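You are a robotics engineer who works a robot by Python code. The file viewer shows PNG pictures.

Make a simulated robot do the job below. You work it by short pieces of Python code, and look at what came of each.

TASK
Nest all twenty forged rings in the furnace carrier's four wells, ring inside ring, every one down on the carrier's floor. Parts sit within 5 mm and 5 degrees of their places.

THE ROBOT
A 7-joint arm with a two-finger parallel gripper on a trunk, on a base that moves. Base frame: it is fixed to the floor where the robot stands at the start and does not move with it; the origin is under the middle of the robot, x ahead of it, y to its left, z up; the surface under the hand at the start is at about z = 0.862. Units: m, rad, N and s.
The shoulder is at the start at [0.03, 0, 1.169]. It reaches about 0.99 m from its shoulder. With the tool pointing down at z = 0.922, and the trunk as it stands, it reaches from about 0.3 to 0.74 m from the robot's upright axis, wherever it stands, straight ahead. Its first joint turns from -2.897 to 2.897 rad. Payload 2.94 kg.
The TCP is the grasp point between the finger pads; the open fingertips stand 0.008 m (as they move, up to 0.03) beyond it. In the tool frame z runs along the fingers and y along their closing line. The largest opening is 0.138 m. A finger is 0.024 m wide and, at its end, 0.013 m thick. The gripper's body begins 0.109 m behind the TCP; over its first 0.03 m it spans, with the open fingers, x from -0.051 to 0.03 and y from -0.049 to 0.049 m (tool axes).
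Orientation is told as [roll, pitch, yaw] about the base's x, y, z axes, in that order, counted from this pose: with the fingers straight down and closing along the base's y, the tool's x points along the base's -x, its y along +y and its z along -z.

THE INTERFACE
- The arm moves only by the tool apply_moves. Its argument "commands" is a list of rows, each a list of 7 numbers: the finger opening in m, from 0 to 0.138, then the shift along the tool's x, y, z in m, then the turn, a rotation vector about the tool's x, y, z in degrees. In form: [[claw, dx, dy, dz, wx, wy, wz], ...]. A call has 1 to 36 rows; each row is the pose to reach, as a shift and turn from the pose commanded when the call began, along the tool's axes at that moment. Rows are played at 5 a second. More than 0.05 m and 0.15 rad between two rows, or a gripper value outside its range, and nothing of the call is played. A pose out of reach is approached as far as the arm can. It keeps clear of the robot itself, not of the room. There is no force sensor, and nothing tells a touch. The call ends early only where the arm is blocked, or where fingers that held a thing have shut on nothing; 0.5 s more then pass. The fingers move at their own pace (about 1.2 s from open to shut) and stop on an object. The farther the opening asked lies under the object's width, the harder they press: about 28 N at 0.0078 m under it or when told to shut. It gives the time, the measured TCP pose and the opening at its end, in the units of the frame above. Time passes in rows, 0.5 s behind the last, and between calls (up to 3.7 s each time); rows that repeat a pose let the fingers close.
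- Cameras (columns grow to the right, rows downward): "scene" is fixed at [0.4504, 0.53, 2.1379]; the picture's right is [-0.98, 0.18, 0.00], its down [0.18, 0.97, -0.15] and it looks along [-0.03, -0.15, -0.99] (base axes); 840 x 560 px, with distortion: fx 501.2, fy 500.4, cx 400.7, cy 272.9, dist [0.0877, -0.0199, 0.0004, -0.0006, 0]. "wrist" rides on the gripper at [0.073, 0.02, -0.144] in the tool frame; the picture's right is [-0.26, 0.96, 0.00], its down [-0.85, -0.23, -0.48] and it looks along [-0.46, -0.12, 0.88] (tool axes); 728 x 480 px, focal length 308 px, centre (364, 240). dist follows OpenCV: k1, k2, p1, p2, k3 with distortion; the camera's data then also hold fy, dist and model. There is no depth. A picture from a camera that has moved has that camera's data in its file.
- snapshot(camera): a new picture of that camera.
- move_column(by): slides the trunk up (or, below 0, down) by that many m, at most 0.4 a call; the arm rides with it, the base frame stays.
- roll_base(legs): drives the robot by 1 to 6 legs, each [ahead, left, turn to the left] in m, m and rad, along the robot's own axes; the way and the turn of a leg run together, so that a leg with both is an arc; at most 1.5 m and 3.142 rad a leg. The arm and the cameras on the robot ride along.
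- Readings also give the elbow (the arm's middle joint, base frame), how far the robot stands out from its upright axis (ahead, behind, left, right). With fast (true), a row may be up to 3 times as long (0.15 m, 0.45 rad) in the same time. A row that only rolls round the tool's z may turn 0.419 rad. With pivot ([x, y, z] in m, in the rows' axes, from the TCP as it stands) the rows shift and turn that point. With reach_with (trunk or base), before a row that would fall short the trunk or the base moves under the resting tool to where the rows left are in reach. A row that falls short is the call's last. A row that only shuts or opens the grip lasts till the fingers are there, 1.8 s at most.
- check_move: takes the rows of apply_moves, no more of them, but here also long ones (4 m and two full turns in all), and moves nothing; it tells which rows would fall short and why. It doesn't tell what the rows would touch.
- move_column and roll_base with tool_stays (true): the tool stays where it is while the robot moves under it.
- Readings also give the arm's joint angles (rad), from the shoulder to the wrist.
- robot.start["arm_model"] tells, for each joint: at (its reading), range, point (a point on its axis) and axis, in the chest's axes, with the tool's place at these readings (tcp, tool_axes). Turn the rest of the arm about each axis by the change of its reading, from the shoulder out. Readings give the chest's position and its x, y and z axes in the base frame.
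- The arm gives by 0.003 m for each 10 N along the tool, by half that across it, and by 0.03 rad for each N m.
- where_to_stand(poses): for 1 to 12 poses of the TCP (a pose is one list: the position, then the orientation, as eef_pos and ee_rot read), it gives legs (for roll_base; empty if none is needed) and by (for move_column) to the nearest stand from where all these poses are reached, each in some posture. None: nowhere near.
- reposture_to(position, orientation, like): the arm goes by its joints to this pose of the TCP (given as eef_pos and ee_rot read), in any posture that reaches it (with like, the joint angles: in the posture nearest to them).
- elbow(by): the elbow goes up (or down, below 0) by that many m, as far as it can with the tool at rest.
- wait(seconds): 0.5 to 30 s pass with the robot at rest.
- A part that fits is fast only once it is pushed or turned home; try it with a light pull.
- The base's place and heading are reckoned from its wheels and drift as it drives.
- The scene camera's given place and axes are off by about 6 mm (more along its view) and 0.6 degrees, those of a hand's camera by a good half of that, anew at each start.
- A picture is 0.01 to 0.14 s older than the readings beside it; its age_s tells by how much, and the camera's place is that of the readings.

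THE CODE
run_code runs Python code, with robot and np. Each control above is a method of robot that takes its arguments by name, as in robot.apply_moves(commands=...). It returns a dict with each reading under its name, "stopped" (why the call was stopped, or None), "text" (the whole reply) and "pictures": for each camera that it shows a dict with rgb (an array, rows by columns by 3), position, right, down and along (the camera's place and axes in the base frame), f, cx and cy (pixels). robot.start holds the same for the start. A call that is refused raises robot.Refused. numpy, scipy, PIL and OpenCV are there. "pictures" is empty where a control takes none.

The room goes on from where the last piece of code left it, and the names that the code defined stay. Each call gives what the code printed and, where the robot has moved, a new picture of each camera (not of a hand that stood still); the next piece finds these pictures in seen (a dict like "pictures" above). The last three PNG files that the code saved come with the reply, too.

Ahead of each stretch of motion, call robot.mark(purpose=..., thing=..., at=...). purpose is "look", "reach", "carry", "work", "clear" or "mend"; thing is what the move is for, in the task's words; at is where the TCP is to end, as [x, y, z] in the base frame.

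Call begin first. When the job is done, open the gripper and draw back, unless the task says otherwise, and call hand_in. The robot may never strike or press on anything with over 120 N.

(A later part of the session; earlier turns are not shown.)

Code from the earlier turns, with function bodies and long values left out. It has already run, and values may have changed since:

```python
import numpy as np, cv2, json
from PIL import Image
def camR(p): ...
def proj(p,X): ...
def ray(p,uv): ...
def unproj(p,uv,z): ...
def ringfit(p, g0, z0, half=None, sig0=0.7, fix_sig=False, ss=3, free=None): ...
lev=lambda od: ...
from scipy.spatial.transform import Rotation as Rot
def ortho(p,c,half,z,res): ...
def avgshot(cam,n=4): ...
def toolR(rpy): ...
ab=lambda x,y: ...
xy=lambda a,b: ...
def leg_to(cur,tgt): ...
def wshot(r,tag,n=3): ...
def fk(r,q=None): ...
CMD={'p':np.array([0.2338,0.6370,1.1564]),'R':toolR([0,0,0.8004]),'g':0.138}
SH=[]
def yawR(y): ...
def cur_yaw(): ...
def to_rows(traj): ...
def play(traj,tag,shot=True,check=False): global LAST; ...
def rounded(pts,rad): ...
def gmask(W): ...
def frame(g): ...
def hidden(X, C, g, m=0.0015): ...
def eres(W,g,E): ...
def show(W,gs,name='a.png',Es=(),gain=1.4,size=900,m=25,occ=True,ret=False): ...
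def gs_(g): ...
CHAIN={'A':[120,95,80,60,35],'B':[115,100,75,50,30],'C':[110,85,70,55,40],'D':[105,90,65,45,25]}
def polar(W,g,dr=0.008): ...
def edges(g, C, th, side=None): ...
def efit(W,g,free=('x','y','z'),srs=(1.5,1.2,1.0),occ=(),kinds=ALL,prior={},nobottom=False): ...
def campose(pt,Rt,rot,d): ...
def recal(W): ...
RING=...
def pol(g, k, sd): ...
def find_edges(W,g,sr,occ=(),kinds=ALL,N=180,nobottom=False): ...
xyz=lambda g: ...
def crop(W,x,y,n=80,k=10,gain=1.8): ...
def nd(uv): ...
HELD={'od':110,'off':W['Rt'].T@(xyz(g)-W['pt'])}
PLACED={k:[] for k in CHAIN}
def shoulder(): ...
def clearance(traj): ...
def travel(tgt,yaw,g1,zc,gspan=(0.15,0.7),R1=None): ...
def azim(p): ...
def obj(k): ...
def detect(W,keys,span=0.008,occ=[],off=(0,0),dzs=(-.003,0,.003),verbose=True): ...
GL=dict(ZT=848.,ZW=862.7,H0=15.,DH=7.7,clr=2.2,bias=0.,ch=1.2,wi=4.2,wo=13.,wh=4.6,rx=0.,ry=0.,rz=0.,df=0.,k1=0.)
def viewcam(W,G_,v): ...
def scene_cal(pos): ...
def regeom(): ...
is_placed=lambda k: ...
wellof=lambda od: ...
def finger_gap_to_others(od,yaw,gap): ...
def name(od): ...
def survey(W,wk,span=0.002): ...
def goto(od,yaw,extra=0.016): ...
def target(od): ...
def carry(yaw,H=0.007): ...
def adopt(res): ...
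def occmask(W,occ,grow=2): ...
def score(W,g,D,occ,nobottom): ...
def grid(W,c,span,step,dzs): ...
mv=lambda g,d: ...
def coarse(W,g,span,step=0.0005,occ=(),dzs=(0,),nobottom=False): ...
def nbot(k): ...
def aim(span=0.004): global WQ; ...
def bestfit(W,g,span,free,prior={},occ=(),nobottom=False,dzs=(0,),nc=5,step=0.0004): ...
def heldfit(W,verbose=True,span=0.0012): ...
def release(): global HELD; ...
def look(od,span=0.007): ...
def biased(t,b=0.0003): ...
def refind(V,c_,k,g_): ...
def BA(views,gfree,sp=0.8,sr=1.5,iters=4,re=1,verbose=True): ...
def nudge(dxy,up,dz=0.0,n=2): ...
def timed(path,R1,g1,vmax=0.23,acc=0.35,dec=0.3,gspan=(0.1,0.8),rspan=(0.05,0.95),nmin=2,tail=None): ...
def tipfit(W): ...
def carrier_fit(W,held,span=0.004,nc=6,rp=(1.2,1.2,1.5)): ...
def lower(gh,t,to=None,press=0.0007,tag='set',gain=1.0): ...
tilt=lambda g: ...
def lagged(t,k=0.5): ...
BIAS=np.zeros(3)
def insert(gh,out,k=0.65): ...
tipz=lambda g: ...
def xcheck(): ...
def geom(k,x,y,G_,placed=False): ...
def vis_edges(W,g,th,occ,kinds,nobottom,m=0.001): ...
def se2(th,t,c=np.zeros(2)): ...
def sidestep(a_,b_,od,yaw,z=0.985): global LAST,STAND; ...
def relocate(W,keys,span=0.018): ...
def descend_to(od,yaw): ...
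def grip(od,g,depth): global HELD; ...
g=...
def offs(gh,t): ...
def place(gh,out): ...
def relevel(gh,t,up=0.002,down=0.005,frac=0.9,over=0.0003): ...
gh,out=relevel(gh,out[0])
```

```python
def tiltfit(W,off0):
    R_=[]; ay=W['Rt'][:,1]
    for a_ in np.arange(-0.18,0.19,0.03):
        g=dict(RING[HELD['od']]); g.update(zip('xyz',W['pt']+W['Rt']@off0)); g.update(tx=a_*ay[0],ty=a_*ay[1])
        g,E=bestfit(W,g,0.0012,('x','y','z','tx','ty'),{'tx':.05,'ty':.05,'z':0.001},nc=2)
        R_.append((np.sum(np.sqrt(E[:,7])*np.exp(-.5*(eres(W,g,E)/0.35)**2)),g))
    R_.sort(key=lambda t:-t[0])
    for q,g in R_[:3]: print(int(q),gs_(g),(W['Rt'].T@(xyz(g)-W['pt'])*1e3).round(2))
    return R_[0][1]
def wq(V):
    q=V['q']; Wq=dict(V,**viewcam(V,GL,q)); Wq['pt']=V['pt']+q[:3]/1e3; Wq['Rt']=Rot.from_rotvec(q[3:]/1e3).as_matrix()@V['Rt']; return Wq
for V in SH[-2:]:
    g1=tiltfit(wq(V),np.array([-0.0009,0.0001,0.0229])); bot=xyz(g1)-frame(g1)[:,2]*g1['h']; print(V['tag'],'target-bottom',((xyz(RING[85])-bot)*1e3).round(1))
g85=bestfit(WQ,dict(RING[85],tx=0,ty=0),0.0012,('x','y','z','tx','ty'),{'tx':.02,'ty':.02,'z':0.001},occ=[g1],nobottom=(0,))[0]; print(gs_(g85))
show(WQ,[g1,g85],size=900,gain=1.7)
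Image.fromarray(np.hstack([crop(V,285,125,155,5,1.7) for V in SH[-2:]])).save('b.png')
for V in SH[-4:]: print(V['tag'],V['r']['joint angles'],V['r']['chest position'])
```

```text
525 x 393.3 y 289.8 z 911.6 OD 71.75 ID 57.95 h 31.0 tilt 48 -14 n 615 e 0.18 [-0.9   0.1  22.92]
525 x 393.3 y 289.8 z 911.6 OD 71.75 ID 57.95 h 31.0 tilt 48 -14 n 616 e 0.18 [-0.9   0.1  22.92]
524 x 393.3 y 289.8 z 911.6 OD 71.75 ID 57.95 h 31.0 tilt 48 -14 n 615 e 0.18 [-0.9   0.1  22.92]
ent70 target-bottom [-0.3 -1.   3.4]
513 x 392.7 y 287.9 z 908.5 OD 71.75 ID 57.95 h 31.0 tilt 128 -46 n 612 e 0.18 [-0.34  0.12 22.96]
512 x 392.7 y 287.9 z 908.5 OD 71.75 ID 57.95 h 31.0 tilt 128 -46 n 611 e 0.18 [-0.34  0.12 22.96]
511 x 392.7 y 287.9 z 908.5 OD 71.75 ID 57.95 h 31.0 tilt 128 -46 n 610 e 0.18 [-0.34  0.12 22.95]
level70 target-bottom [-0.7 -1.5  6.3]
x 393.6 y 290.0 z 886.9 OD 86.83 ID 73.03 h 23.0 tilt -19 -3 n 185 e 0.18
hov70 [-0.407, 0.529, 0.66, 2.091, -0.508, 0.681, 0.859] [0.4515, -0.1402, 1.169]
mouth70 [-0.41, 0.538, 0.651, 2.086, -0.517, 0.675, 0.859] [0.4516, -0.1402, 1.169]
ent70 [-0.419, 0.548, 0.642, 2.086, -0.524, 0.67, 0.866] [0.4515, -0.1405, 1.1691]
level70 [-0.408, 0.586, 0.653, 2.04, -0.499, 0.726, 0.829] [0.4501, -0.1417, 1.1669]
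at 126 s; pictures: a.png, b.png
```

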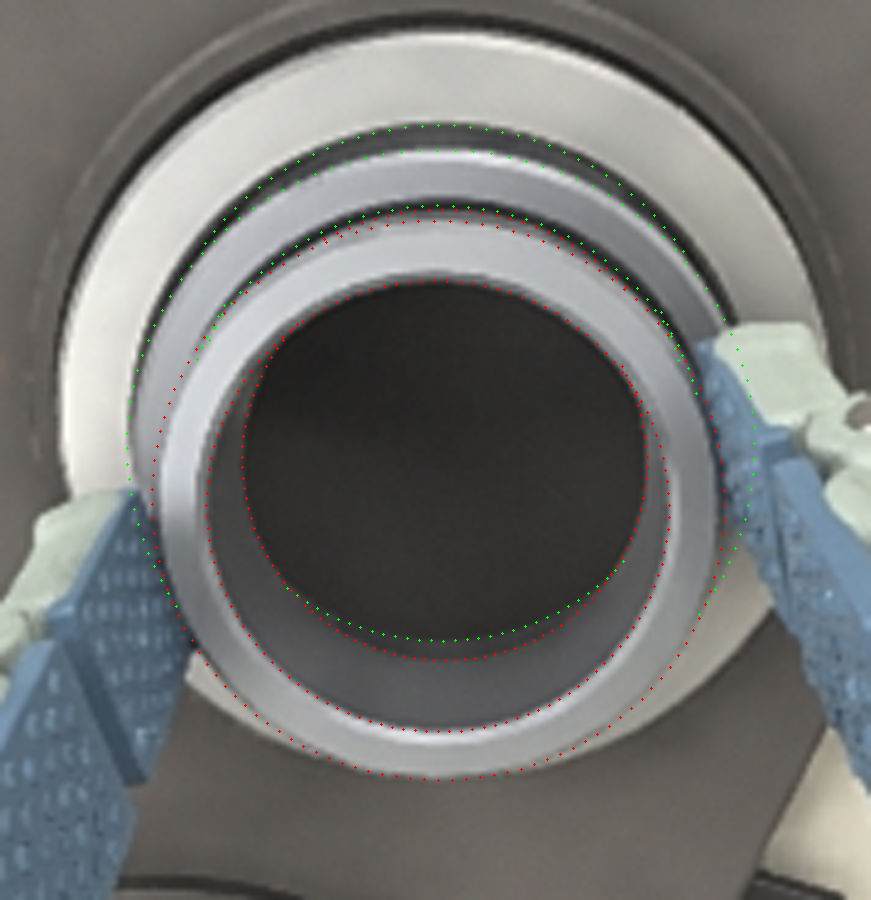

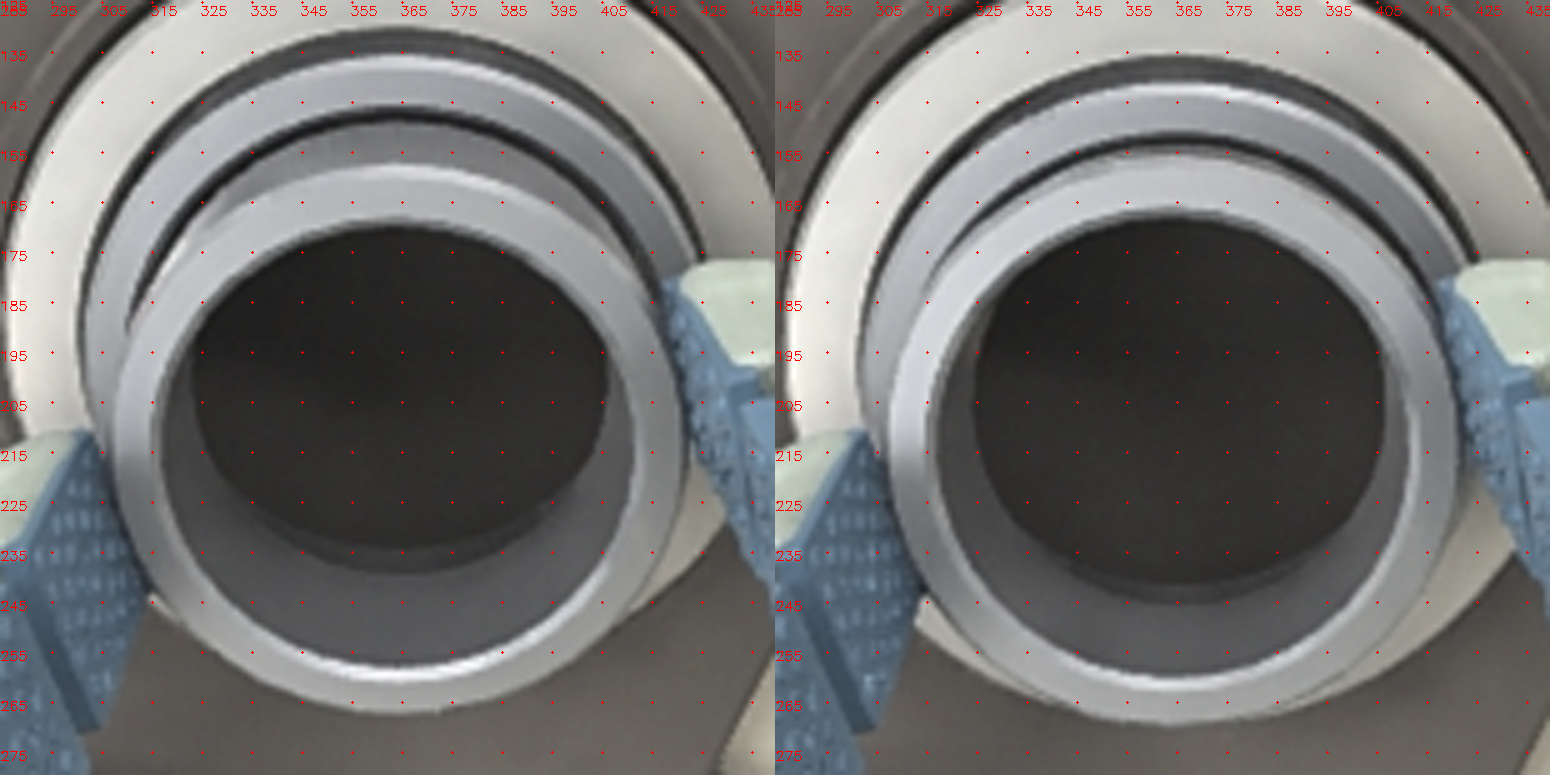

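```python
def heldfit(W,verbose=True,span=0.0012):
    R_=[]; ay=W['Rt'][:,1]; n0=W['Rt']@HELD.get('n',np.array([0,0,-1.])); t0=np.array([-n0[1],n0[0]])
    for a_ in (0,-0.03,0.03,-0.07,0.07,-0.11,0.11):
        g=dict(RING[HELD['od']]); g.update(zip('xyz',W['pt']+W['Rt']@HELD['off'])); g.update(tx=t0[0]+a_*ay[0],ty=t0[1]+a_*ay[1])
        g,E=bestfit(W,g,span,('x','y','z','tx','ty'),{'tx':.015,'ty':.015,'z':0.002 if 'gap' not in HELD else 0.0007},dzs=(-.001,0,.001) if 'gap' not in HELD else (0,),nc=4 if a_==0 else 1)
        R_.append((np.sum(np.sqrt(E[:,7])*np.exp(-.5*(eres(W,g,E)/0.35)**2))*(1.02 if a_==0 else 1),g,E))
    _,g,E=max(R_,key=lambda t:t[0])
    off=W['Rt'].T@(xyz(g)-W['pt']); W['held']=(HELD['od'],g,E); HELD['n']=W['Rt'].T@frame(g)[:,2]
    if verbose: print('held',gs_(g),'in tool',(off*1e3).round(2))
    return g,off
def ring_rows(gh,t,states,efree):
    # states: (outward offset of the lower face's middle, its depth under the bore's mouth, tilt with the far side up)
    ay=CMD['R'][:,1]; u=np.array([ay[1],-ay[0],0]); u/=np.linalg.norm(u); ax=np.array([u[1],-u[0],0])
    bot=xyz(gh)-frame(gh)[:,2]*gh['h']; arm=WQ['pt']-bot; t0=np.array([gh['tx'],gh['ty'],0])@ax
    er=Rot.from_matrix(WQ['Rt']@CMD['R'].T).as_rotvec()@ax; tr=[]
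    print('now: out %.1f depth %.1f tilt %.0f'%((bot-xyz(t))@u*1e3,(t['z']-bot[2])*1e3,t0*1e3))
    for o_,dep,ti in states:
        Rr=Rot.from_rotvec(ax*(ti-t0)).as_matrix()
        tr.append((xyz(t)+u*o_-[0,0,dep]+Rr@arm-efree,Rot.from_rotvec(ax*(ti-t0+0.5*er)).as_matrix()@CMD['R'],CMD['g']))
    print([((x[0]-CMD['p'])*1e3).round(1).tolist() for x in tr])
    return tr
gh=g1; HELD['off']=WQ['Rt'].T@(xyz(gh)-WQ['pt']); HELD['n']=WQ['Rt'].T@frame(gh)[:,2]
EF=np.array([-0.0003,-0.0006,0.0008])
tr=ring_rows(gh,RING[85],[(0.001,0.004,0.136),(0.0,0.002,0.105),(-0.0008,0.002,0.07)],EF)
robot.mark(purpose='mend',thing=name(70),at=tr[-1][0].tolist())
play(tr,'tilt70'); gh,out=aim(0.0025)
```

```text
now: out 1.6 depth 6.3 tilt 135
[[-1.0, -2.3, 4.3], [-0.9, -1.7, 6.4], [-0.7, -0.6, 6.4]]
tilt70 rows 3 t 127.2 pos [0.393, 0.2914, 0.935] err mm [-0.1  1.1 -0. ] mrad [-5.  5. -0.] gap 0.0716 stopped None
carrier: view correction [-0.9 -0.2  0.6  1.2  0.6  1.5] n 3085 e 0.19 scores [2318, 2318, 2318, 2316, 2314, 2309, 1895]
held x 392.1 y 289.5 z 912.7 OD 71.75 ID 57.95 h 31.0 tilt 33 -15 n 633 e 0.18 in tool [-0.44  0.1  22.85]
tool-cmd [-0.3  1.3  0.4]
   85 x 393.3 y 290.4 z 884.1 OD 86.83 ID 73.03 h 23.0 tilt 0 0 n 96 e 0.15 shift [-0.   0.2]
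   110 x 393.5 y 290.1 z 876.1 OD 111.97 ID 88.11 h 15.0 tilt 0 0 n 118 e 0.25 shift [0.1 0.6]
   C x 393.8 y 289.5 z 866.8 OD 124.01 ID 113.28 h 5.7 tilt 0 0 n 99 e 0.18 shift [-0.1 -0.2]
target - top [  1.2   0.9 -28.6] target - bottom [ 0.8 -0.1  2.4] over floor 20.6
at 127 s; pictures: scene, wrist, a.png
```

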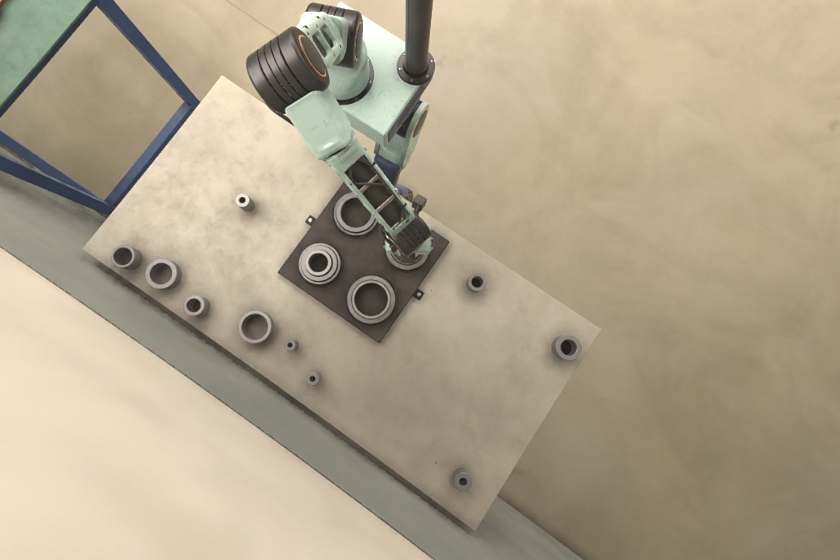

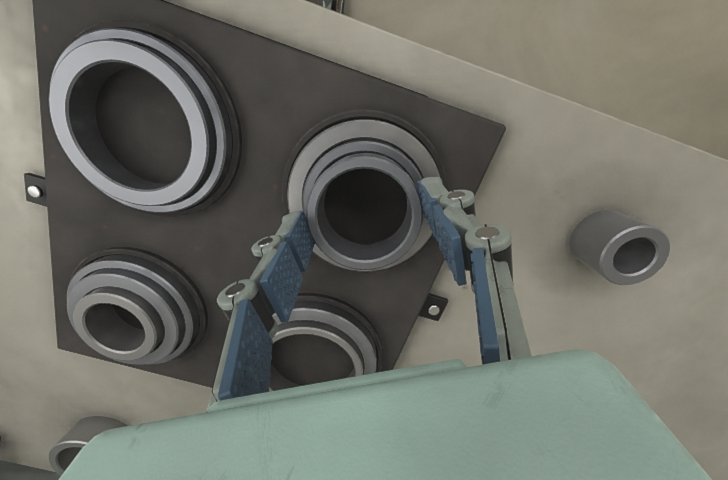

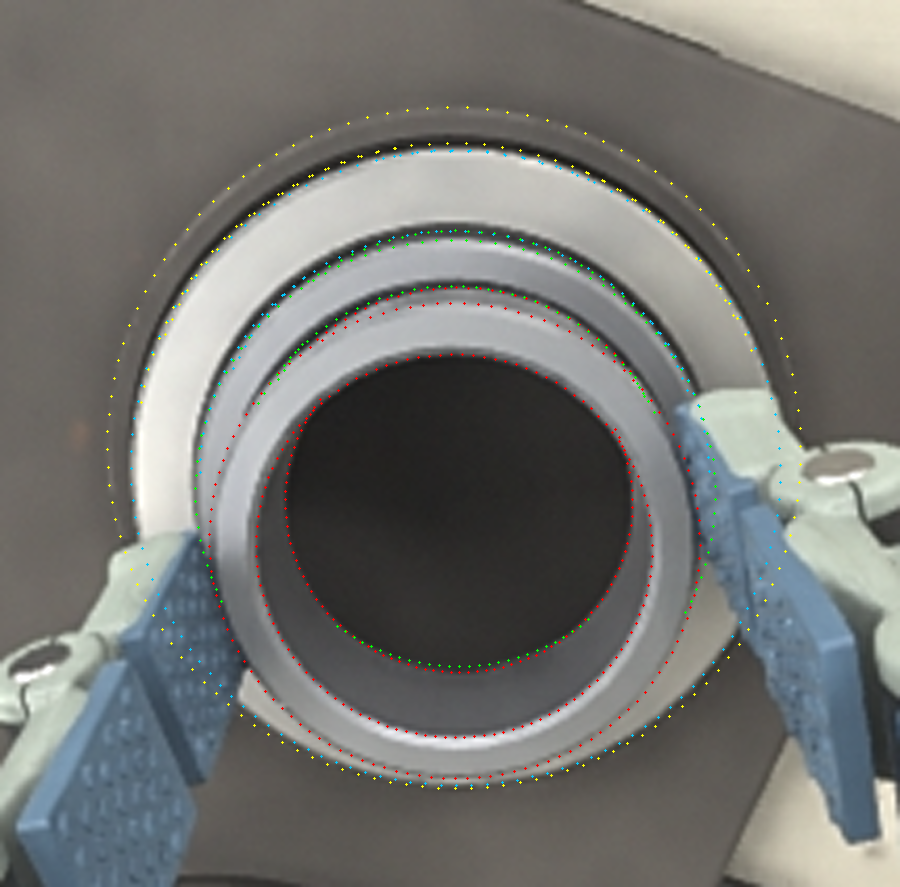

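```python
tr=ring_rows(gh,out[0],[(-0.0005,0.0028,0.018),(-0.0005,0.004,0.0),(-0.0004,0.0065,0.0)],np.array([-0.0003,0.0009,0.0005]))
play(tr,'ent70'); gh,out=aim(0.0025)
```

```text
now: out -0.1 depth 2.4 tilt 36
[[0.9, 0.8, -0.6], [1.1, 1.7, -1.8], [1.1, 1.8, -4.3]]
ent70 rows 3 t 128.3 pos [0.3948, 0.2933, 0.9308] err mm [0.6 1.2 0.1] mrad [ 3.  2. -1.] gap 0.0716 stopped None
carrier: view correction [-0.5 -0.1 -0.5  1.1  0.5  0.6] n 3067 e 0.19 scores [2295, 2295, 2294, 2294, 2293, 2292, 2221]
held x 393.5 y 290.0 z 908.9 OD 71.75 ID 57.95 h 31.0 tilt 5 -10 n 640 e 0.18 in tool [-0.42  0.1  22.83]
tool-cmd [0.2 0.7 0.8]
   85 x 393.4 y 290.3 z 884.1 OD 86.83 ID 73.03 h 23.0 tilt 0 0 n 106 e 0.18 shift [0. 0.]
   110 x 393.5 y 290.1 z 876.1 OD 111.97 ID 88.11 h 15.0 tilt 0 0 n 143 e 0.32 shift [0.1 0.6]
   C x 393.8 y 289.4 z 866.8 OD 124.01 ID 113.28 h 5.7 tilt 0 0 n 86 e 0.17 shift [-0.  -0.2]
target - top [ -0.2   0.3 -24.8] target - bottom [-0.5  0.2  6.2] over floor 16.8
at 128 s; pictures: scene, wrist, a.png
```

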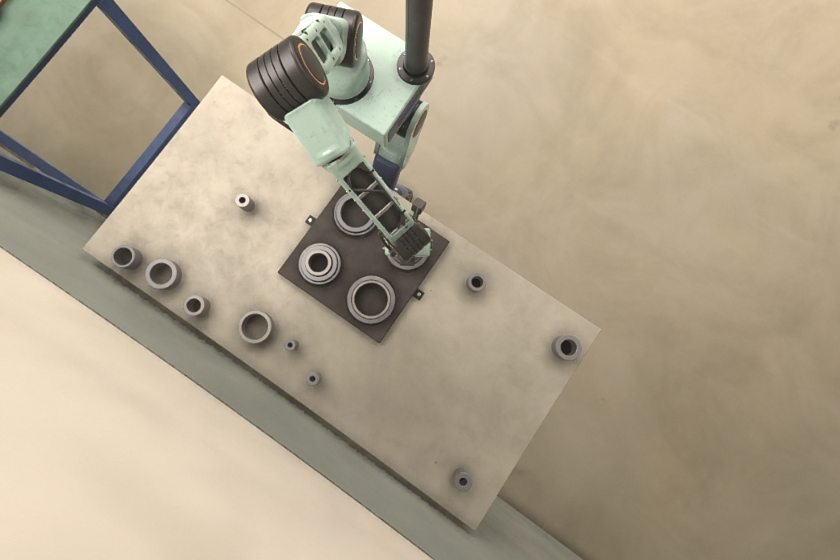

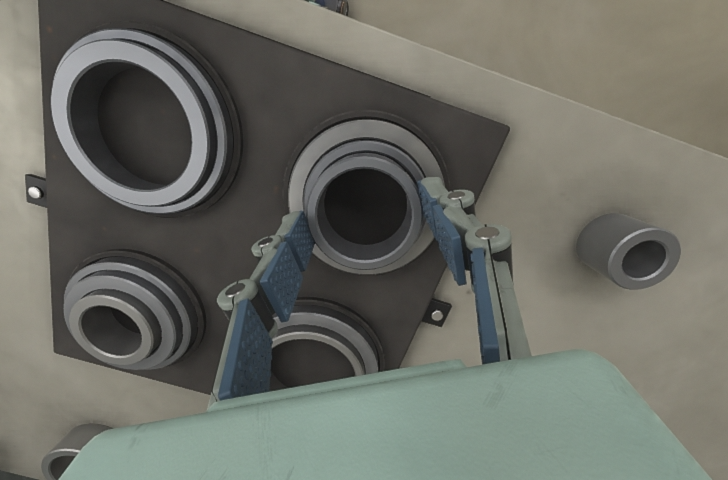

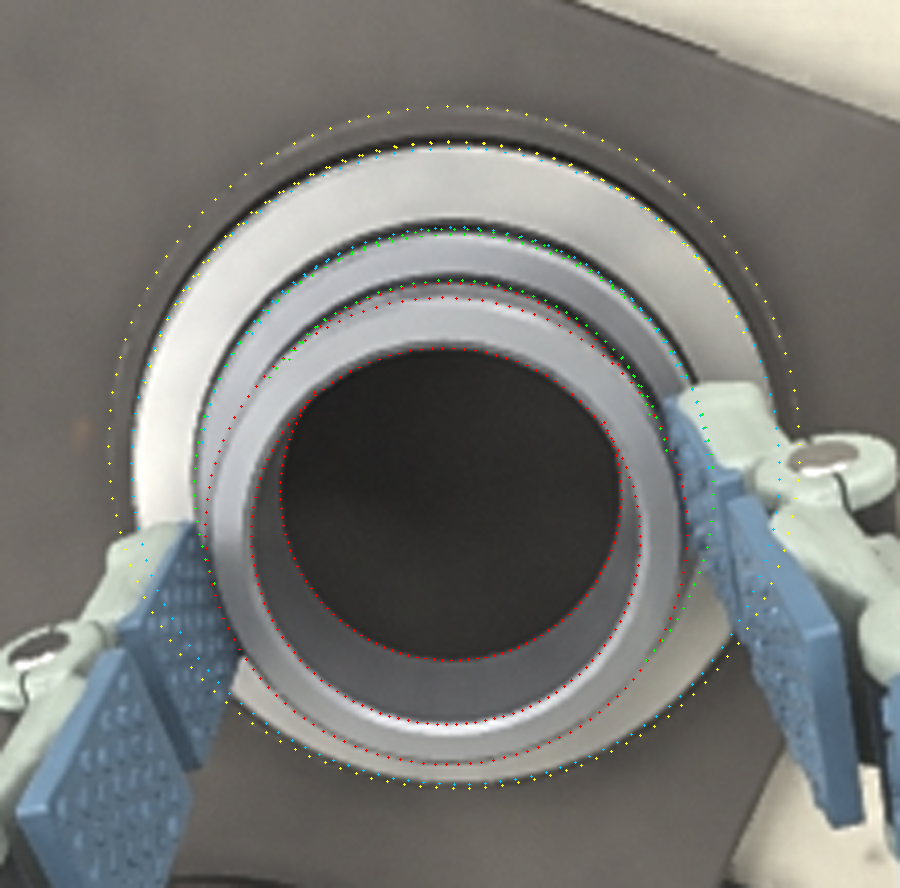

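```python
robot.mark(purpose='carry',thing=name(70),at=(CMD['p']-[0,0,0.0165]).tolist())
gh,out=lower(gh,out[0],gain=0.7,press=0.0)
if gh['z']-gh['h']-(GL['ZW']-GL['wh'])/1e3<0.0025:
    release(); g=goto(80,0.6)
```

```text
set70 rows 3 t 129.2 pos [0.392, 0.2937, 0.9157] err mm [-2.   1.5  1.8] mrad [ 3.  4. -2.] gap 0.0716 stopped None
carrier: view correction [ 0.3  0.1  0.1  1.8  0.5 -1.6] n 3190 e 0.21 scores [2375, 2372, 2370, 2367, 2366, 2350, 1959]
held x 392.6 y 290.4 z 893.0 OD 71.75 ID 57.95 h 31.0 tilt 1 -9 n 633 e 0.18 in tool [-0.41  0.1  22.87]
tool-cmd [-0.5  0.9  1.7]
   85 x 393.2 y 290.4 z 884.1 OD 86.83 ID 73.03 h 23.0 tilt 0 0 n 170 e 0.16 shift [-0.1  0.1]
   110 x 393.5 y 290.1 z 876.1 OD 111.97 ID 88.11 h 15.0 tilt 0 0 n 160 e 0.36 shift [0.1 0.6]
   C x 393.8 y 289.4 z 866.8 OD 124.01 ID 113.28 h 5.7 tilt 0 0 n 129 e 0.18 shift [-0.1 -0.2]
target - top [ 0.7 -0.  -8.9] target - bottom [ 0.4 -0.  22.1] over floor 0.9
open70 rows 1 t 129.8 pos [0.3919, 0.2938, 0.9157] err mm [-2.1  1.6  1.8] mrad [1. 5. 0.] gap 0.0855 stopped None
carrier: view correction [ 0.3  0.2  0.   1.6  0.3 -1.5] n 3333 e 0.19 scores [2434, 2434, 2433, 2433, 2433, 2425, 2046]
released x 392.6 y 290.5 z 892.5 OD 71.75 ID 57.95 h 31.0 tilt -2 1 n 531 e 0.12 dz 0.4 off well centre [-1.3  0.9]
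reach 0.628 azim 1.01 finger room 24 mm
clearance 24 mm over 70
pre80 rows 15 t 133.3 pos [0.8025, 0.414, 0.9212] err mm [-1.2 -0.3 -0.8] mrad [-2.  3. -3.] gap 0.098 stopped None
ring x 802.4 y 413.7 z 880.2 OD 81.81 ID 62.98 h 31.0 tilt 0 0 n 569 e 0.18 vs model [-1.3 -0.6  0.4] vs tool [ -0.1  -0.3 -40.3] cam-cmd [-1.1 -0.3 -1.5]
free x 802.6 y 413.6 z 879.1 OD 81.81 ID 63.60 h 31.3 tilt 0 0 n 603 e 0.23
at 133 s; pictures: scene, wrist, b.png, a.png
```

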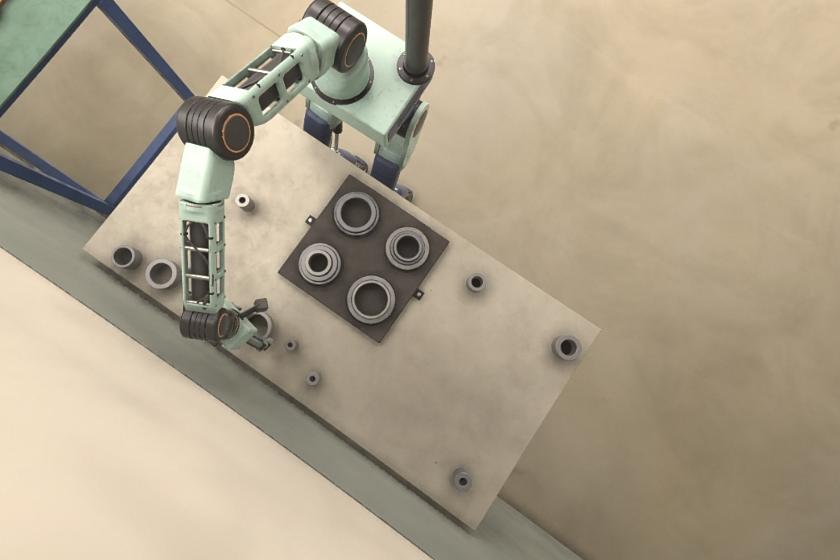

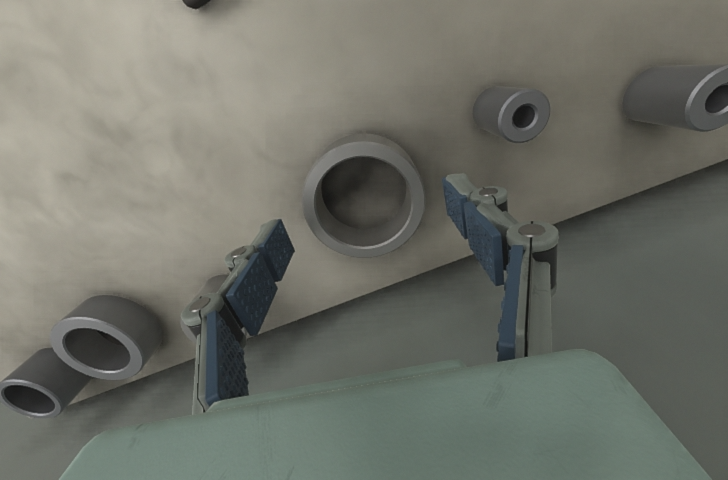

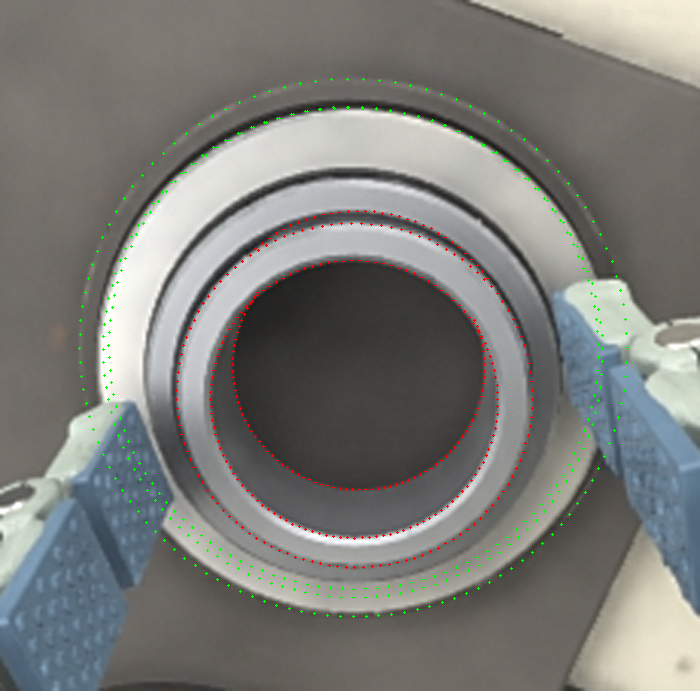

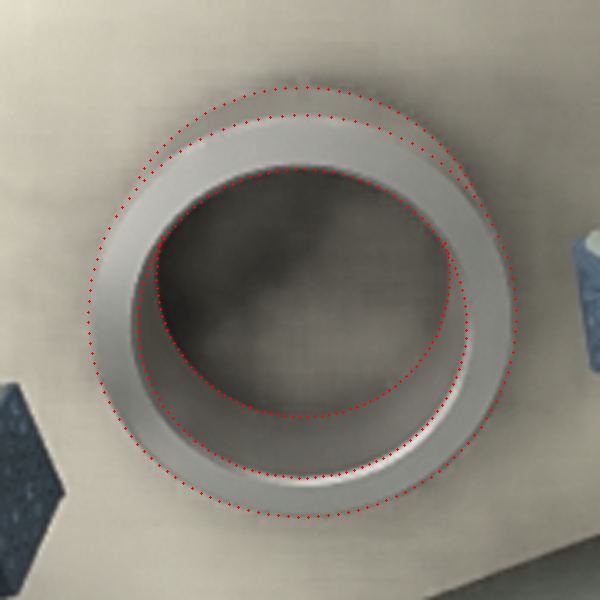

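```python
RING[110].update(y=RING[110]['y']+0.0004)
def carry(yaw,H=0.003,lead=0.002):
    od=HELD['od']; t=obj(target(od)); assert CHAIN[wellof(od)].index(od)==len(PLACED[wellof(od)])
    print('reach %.3f azim %.2f'%(np.linalg.norm((xyz(t)-shoulder())[:2]),azim(xyz(t))))
    u=np.array([np.cos(yaw),np.sin(yaw),0]); HELD['th0']=th0=lead/RING[od]['Ro']
    R1=Rot.from_rotvec(np.array([u[1],-u[0],0])*th0).as_matrix()@yawR(yaw)
    tgt=xyz(t)+u*0.4*lead+[0,0,H+lead]-R1@(HELD['off']+[0,0,RING[od]['h']])-BIAS
    tr=travel(tgt,yaw,CMD['g'],0.935+RING[od]['h']+HELD['off'][2],R1=R1)
    robot.mark(purpose='carry',thing=name(od),at=(xyz(t)+[0,0,RING[od]['h']-t['h']+HELD['off'][2]]).tolist())
    r=play(tr,'hov%d'%od,check=True)
    return aim()
def tip_in(gh,out):
    th0=HELD['th0']; e=WQ['pt']-CMD['p']; ef=BIAS+(e-BIAS)*[0.45,0.45,0.7]
    assert out[0]['e']<0.45 and gh['e']<0.35
    tr=ring_rows(gh,out[0],[(0.0008,-0.0015,th0),(0.0007,0.0016,th0),(-0.0009,0.0018,th0),(-0.0009,0.0028,th0/2),(-0.0008,0.004,0),(-0.0005,0.007,0)],ef)
    play(tr,'ent%d'%HELD['od']); gh,out=aim(0.003)
    dep=out[0]['z']-(gh['z']-gh['h']); print('entered %.1f tilt %.0f'%(dep*1e3,tilt(gh)*1e3))
    if dep-tilt(gh)*gh['Ro']<0.0035 or tilt(gh)>0.035: print('NOT CLEAN'); return gh,out,False
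    gh,out=lower(gh,out[0],gain=0.8,press=0.0005)
    ok=gh['z']-gh['h']-(GL['ZW']-GL['wh'])/1e3<0.0018 and tilt(gh)<0.03
    print('seated',ok)
    if ok:
        for k,g in zip(PLACED[wellof(HELD['od'])][::-1],out):
            if g['e']<0.4 and g['n']>60: RING[k].update(x=g['x'],y=g['y'])
    return gh,out,ok
grip(80,g,0.0047)
gh,out=carry(1.1)
```

```text
grip80 rows 4 t 134.8 pos [0.8029, 0.4148, 0.902] err mm [-0.3  0.9 -0.1] mrad [-4.  2. -3.] gap 0.0816 stopped None
held x 802.9 y 414.1 z 879.7 OD 81.81 ID 62.98 h 31.0 tilt 1 -1 n 591 e 0.18 in tool [ 0.4   0.1  21.74]
depth 3.9 gap-D -0.21
reach 0.523 azim 1.50
clearance 28 mm over 95
hov80 rows 15 t 138.1 pos [0.5075, 0.4016, 0.9434] err mm [-0.4  0.3  1.6] mrad [-2.  3. -5.] gap 0.0816 stopped None
carrier: view correction [-0.7  0.4 -0.3 -0.3 -0.2  1.7] n 1820 e 0.19 scores [1412, 1412, 1411, 1411, 1408, 1405, 1198]
held x 508.5 y 401.2 z 921.4 OD 81.81 ID 62.98 h 31.0 tilt 42 -17 n 614 e 0.18 in tool [ 0.46  0.09 21.73]
tool-cmd [ 0.5 -0.6  1.3]
   95 x 508.5 y 402.6 z 884.1 OD 96.89 ID 83.08 h 23.0 tilt 0 0 n 197 e 0.19 shift [0.  0.1]
   120 x 508.8 y 401.9 z 876.1 OD 122.02 ID 98.16 h 15.0 tilt 0 0 n 118 e 0.19 shift [ 0.1 -0.1]
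   A x 508.3 y 401.5 z 866.8 OD 134.07 ID 123.34 h 5.7 tilt 0 0 n 96 e 0.17 shift [0. 0.]
target - top [ -0.    1.4 -37.3] target - bottom [-0.6  0.1 -6.3] over floor 29.4
at 138 s; pictures: scene, wrist, b.png, a.png
```

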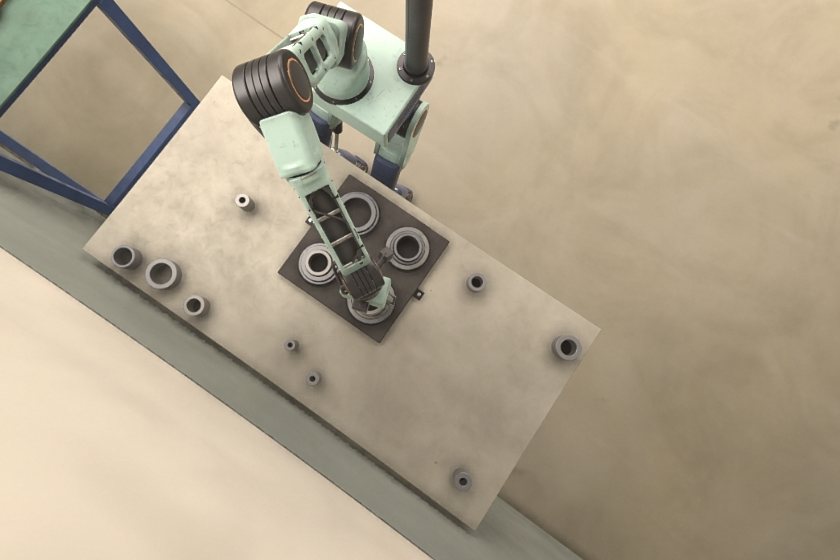

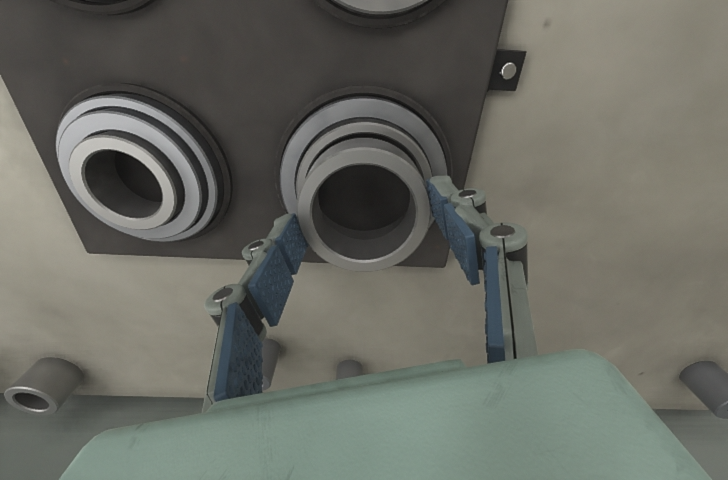

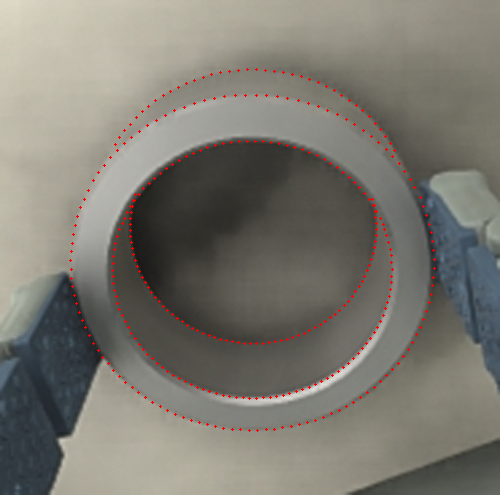

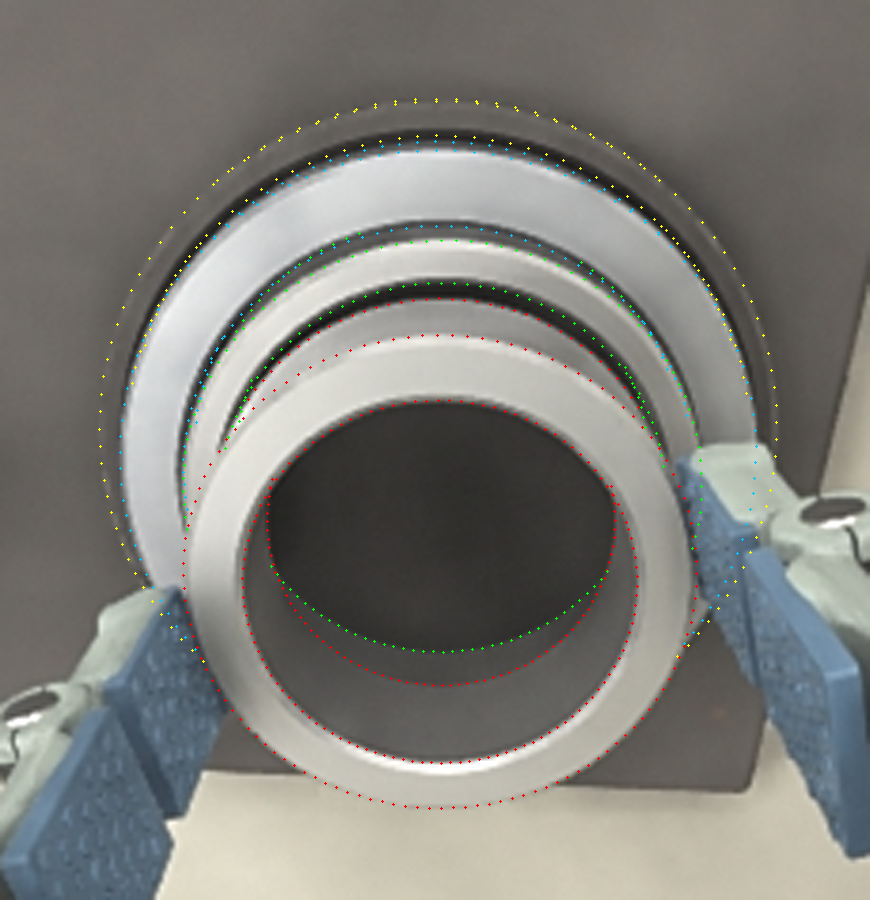

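```python
gh,out,ok=tip_in(gh,out)
```

```text
now: out 0.2 depth -6.3 tilt 46
[[-0.0, 0.3, -4.4], [-0.1, 0.2, -7.5], [-0.8, -1.2, -7.7], [-0.2, -0.1, -8.7], [0.4, 1.2, -9.9], [0.6, 1.5, -12.9]]
ent80 rows 6 t 140.2 pos [0.5085, 0.403, 0.9296] err mm [0.  0.3 0.7] mrad [ 2.  1. -5.] gap 0.0816 stopped None
carrier: view correction [ 0.3 -0.5 -0.1  0.1  0.9  0.1] n 1902 e 0.19 scores [1455, 1454, 1453, 1238, 1076, 943, 484]
held x 508.6 y 402.9 z 908.4 OD 81.81 ID 62.98 h 31.0 tilt 4 2 n 631 e 0.18 in tool [ 0.41  0.08 21.86]
tool-cmd [0.4 0.6 1.4]
   95 x 508.4 y 402.5 z 884.1 OD 96.89 ID 83.08 h 23.0 tilt 0 0 n 153 e 0.19 shift [-0.1 -0. ]
   120 x 508.8 y 402.0 z 876.1 OD 122.02 ID 98.16 h 15.0 tilt 0 0 n 150 e 0.20 shift [ 0. -0.]
   A x 508.3 y 401.5 z 866.8 OD 134.07 ID 123.34 h 5.7 tilt 0 0 n 115 e 0.18 shift [0. 0.]
target - top [ -0.2  -0.4 -24.3] target - bottom [-0.1 -0.5  6.7] over floor 16.3
entered 6.7 tilt 4
set80 rows 3 t 141.1 pos [0.5073, 0.4034, 0.9135] err mm [-1.1  1.1  1.5] mrad [ 4.  0. -5.] gap 0.0816 stopped None
carrier: view correction [-0.8  0.3 -0.3  0.1  0.3  0.1] n 1937 e 0.18 scores [1504, 1504, 1504, 1504, 1504, 1166, 601]
held x 508.5 y 403.1 z 892.2 OD 81.81 ID 62.98 h 31.0 tilt 1 1 n 587 e 0.19 in tool [ 0.41  0.08 21.94]
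tool-cmd [0.4 1.1 2.1]
   95 x 508.4 y 402.6 z 884.1 OD 96.89 ID 83.08 h 23.0 tilt 0 0 n 192 e 0.23 shift [-0.1  0.1]
   120 x 508.8 y 402.0 z 876.1 OD 122.02 ID 98.16 h 15.0 tilt 0 0 n 191 e 0.19 shift [ 0. -0.]
   A x 508.4 y 401.5 z 866.8 OD 134.07 ID 123.34 h 5.7 tilt 0 0 n 137 e 0.18 shift [ 0.1 -0. ]
target - top [-0.1 -0.5 -8.1] target - bottom [-0.  -0.5 22.9] over floor 0.1
seated True
at 141 s; pictures: scene, wrist, a.png
```

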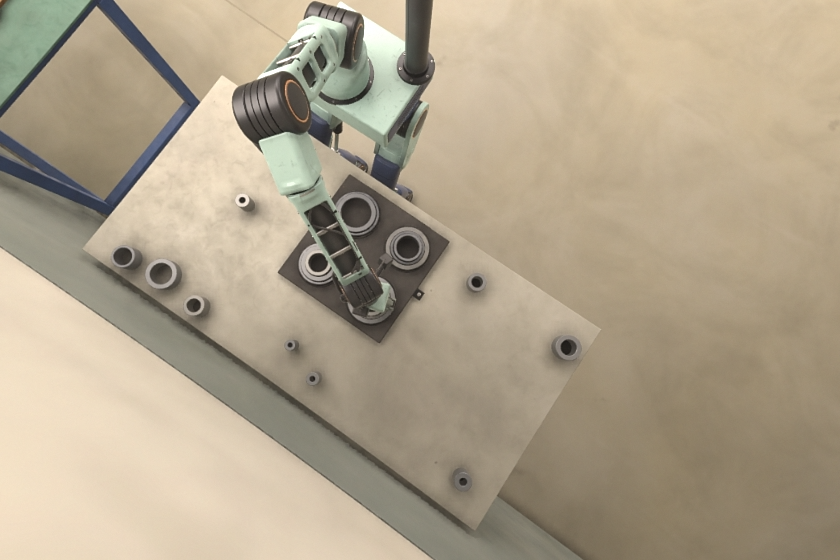

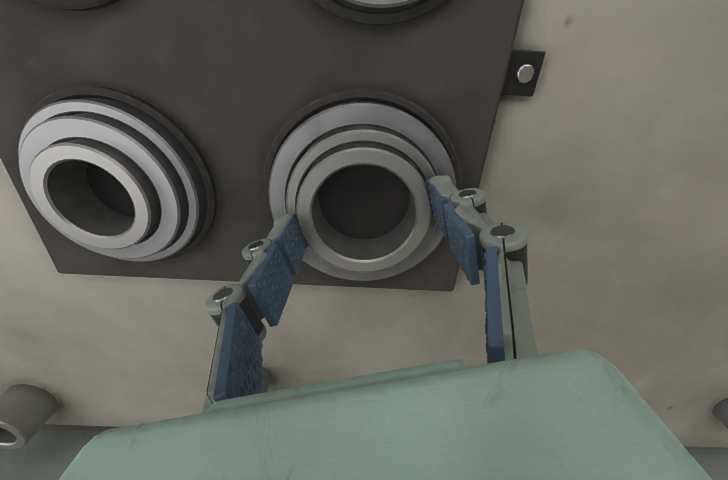

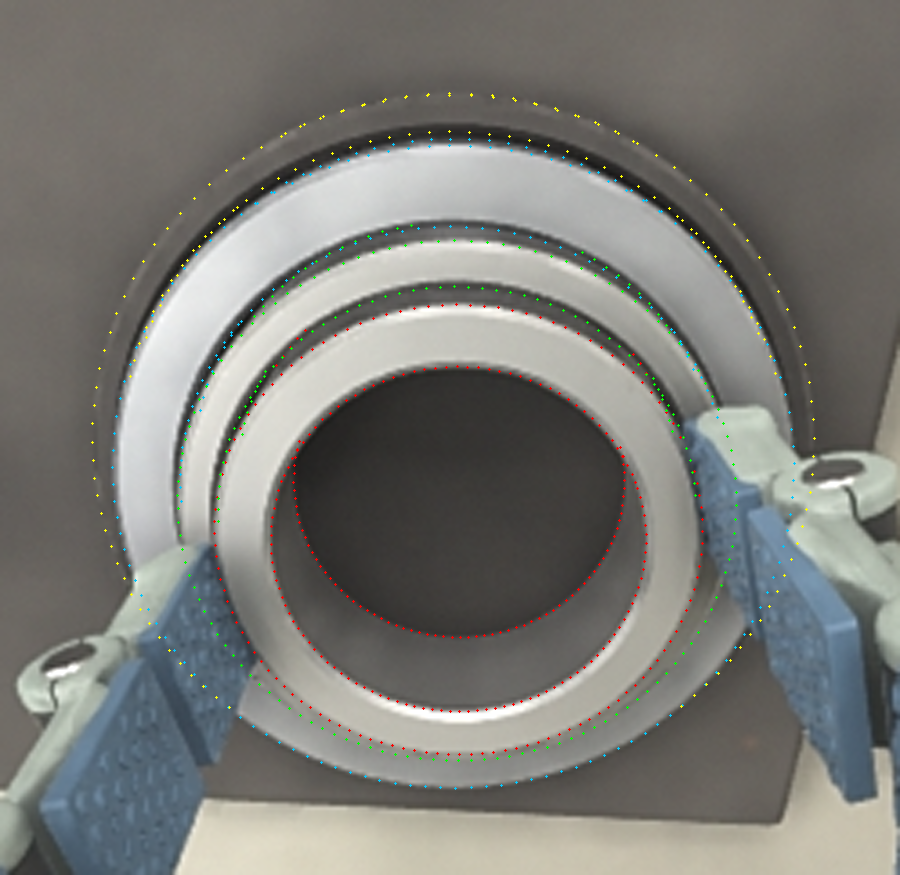

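```python
print({y:round(finger_gap_to_others(55,y,0.073)*1e3) for y in (0,0.2,0.4,0.6,0.9,1.2,1.4)})
release(); g=goto(55,0.3)
tipfit(SH[-1])
```

```text
{0: 29, 0.2: 20, 0.4: 12, 0.6: 8, 0.9: 9, 1.2: 7, 1.4: 10}
open80 rows 1 t 141.7 pos [0.5083, 0.4033, 0.9124] err mm [-0.1  1.   0.4] mrad [ 4. -1. -5.] gap 0.0961 stopped None
carrier: view correction [-0.9 -1.   0.  -0.3  0.1  0.8] n 1964 e 0.18 scores [1542, 1541, 1540, 1540, 1249, 703, 466]
released x 508.4 y 403.0 z 892.4 OD 81.81 ID 62.98 h 31.0 tilt -2 1 n 567 e 0.18 dz 0.3 off well centre [0.1 1.5]
reach 0.687 azim 0.45 finger room 16 mm
clearance 25 mm over 80
pre55 rows 19 t 146.1 pos [1.0903, 0.1807, 0.9341] err mm [ 0.5  1.  -0.9] mrad [-1.  3.  2.] gap 0.0731 stopped None
ring x 1089.5 y 179.0 z 888.6 OD 56.67 ID 42.87 h 39.0 tilt 0 0 n 599 e 0.18 vs model [-0.3 -0.7  0.8] vs tool [ -1.5   0.1 -45.8] cam-cmd [ 1.2 -0.8 -0.6]
free x 1089.6 y 179.0 z 888.4 OD 56.67 ID 43.01 h 39.2 tilt 0 0 n 607 e 0.18
tips gap 73.1 y -0.93 z 29.26 model 27.13
at 146 s; pictures: scene, wrist, b.png, a.png
```

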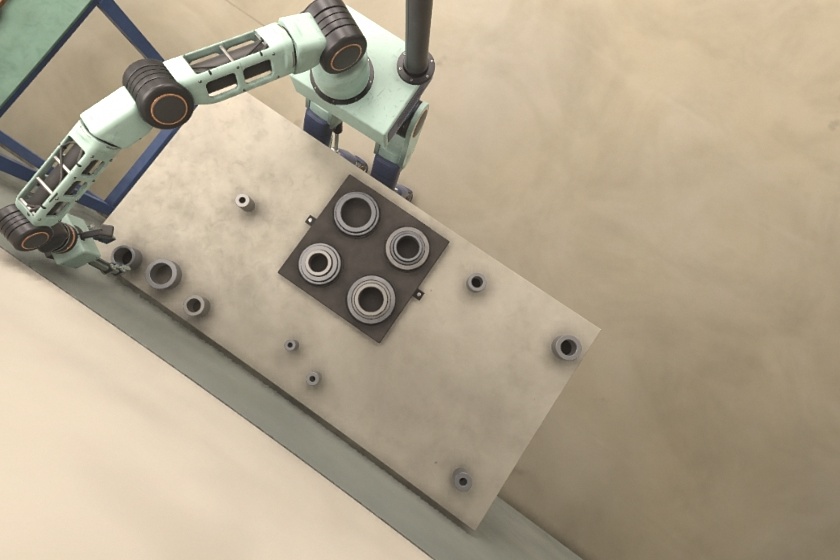

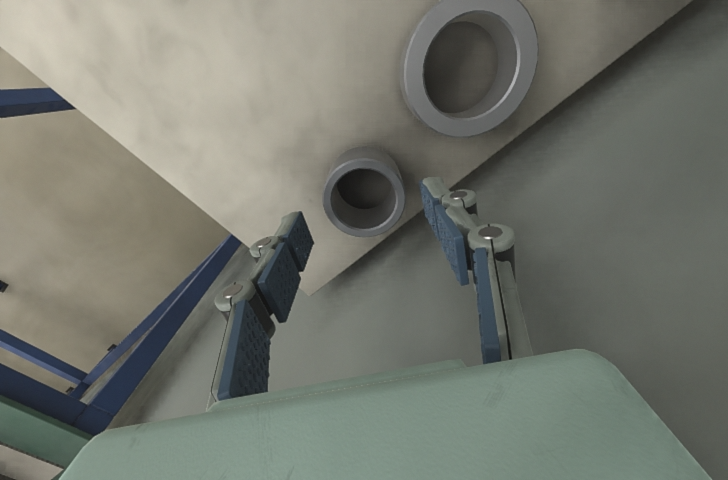

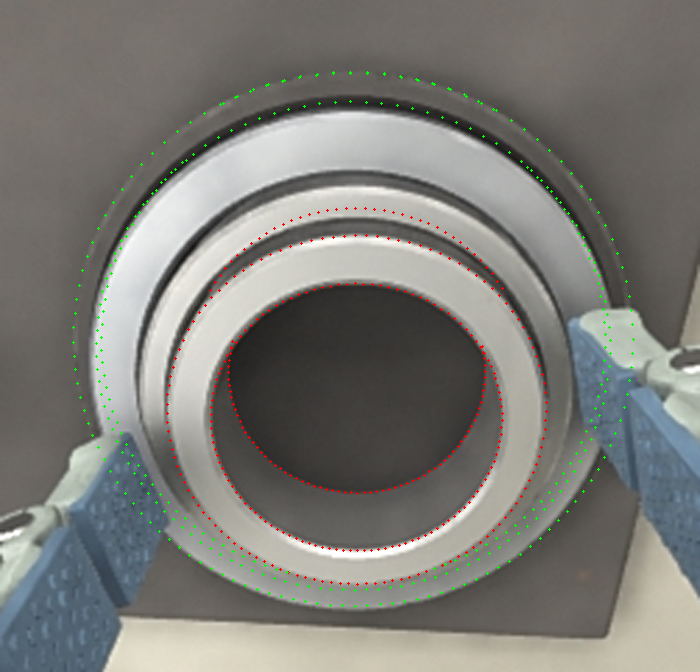

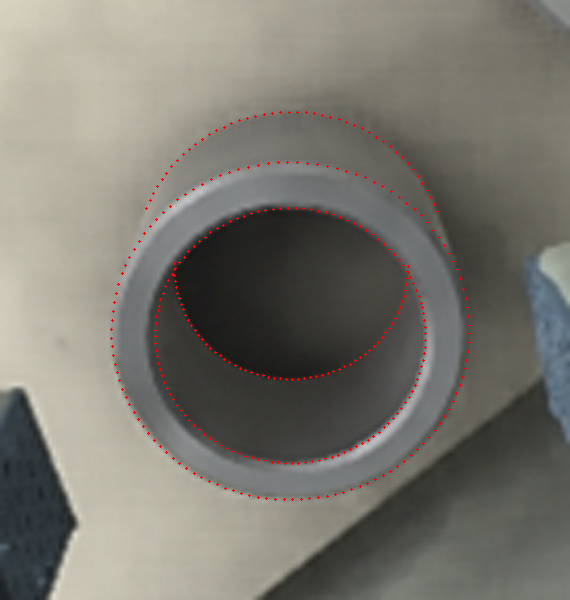

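```python
def tip_in(gh,out):
    th0=HELD['th0']; e=WQ['pt']-CMD['p']; ef=BIAS+(e-BIAS)*[0.45,0.45,0.7]
    assert out[0]['e']<0.45 and gh['e']<0.35
    tr=ring_rows(gh,out[0],[(0.0007,-0.0015,th0),(0.0005,0.0016,th0),(-0.0011,0.0018,th0),(-0.0012,0.0028,th0/2),(-0.0011,0.004,0),(-0.0008,0.007,0)],ef)
    play(tr,'ent%d'%HELD['od']); gh,out=aim(0.003)
    dep=out[0]['z']-(gh['z']-gh['h']); print('entered %.1f tilt %.0f'%(dep*1e3,tilt(gh)*1e3))
    if dep-tilt(gh)*gh['Ro']<0.0035 or tilt(gh)>0.035: print('NOT CLEAN'); return gh,out,False
    gh,out=lower(gh,out[0],gain=0.8,press=0.0005)
    ok=gh['z']-gh['h']-(GL['ZW']-GL['wh'])/1e3<0.0018 and tilt(gh)<0.03
    print('seated',ok)
    if ok:
        for k,g in zip(PLACED[wellof(HELD['od'])][::-1],out):
            if g['e']<0.4 and g['n']>60: RING[k].update(x=g['x'],y=g['y'])
    return gh,out,ok
grip(55,g,0.005)
gh,out=carry(1.3)
```

```text
grip55 rows 5 t 147.8 pos [1.087, 0.1805, 0.9117] err mm [-1.6  0.6 -1.2] mrad [-1.  5.  2.] gap 0.0567 stopped None
held x 1089.3 y 179.2 z 889.0 OD 56.67 ID 42.87 h 39.0 tilt -1 -1 n 622 e 0.18 in tool [-1.44  0.09 24.15]
depth 5.0 gap-D 0.03
reach 0.418 azim 1.76
clearance 25 mm over 70
hov55 rows 24 t 153.1 pos [0.394, 0.2873, 0.9602] err mm [2.6 1.6 0.2] mrad [-1.  2. -2.] gap 0.0567 stopped None
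carrier: view correction [ 0.  -1.6 -0.2  2.   0.6 -0.3] n 3739 e 0.19 scores [2866, 2864, 2863, 2862, 2860, 2692, 2195]
held x 394.2 y 290.1 z 936.5 OD 56.67 ID 42.87 h 39.0 tilt 66 -17 n 609 e 0.20 in tool [-1.38  0.04 24.24]
tool-cmd [2.1 1.5 0.6]
   70 x 392.7 y 290.6 z 892.1 OD 71.75 ID 57.95 h 31.0 tilt 0 0 n 235 e 0.19 shift [0.1 0. ]
   85 x 393.3 y 290.3 z 884.1 OD 86.83 ID 73.03 h 23.0 tilt 0 0 n 176 e 0.18 shift [-0.  0.]
   110 x 393.6 y 290.0 z 876.1 OD 111.97 ID 88.11 h 15.0 tilt 0 0 n 122 e 0.20 shift [0.1 0.1]
   C x 393.9 y 289.6 z 866.8 OD 124.01 ID 113.28 h 5.7 tilt 0 0 n 107 e 0.18 shift [-0.  -0.1]
target - top [ -1.5   0.6 -44.4] target - bottom [-2.2 -2.  -5.5] over floor 36.5
at 153 s; pictures: scene, wrist, b.png, a.png
```

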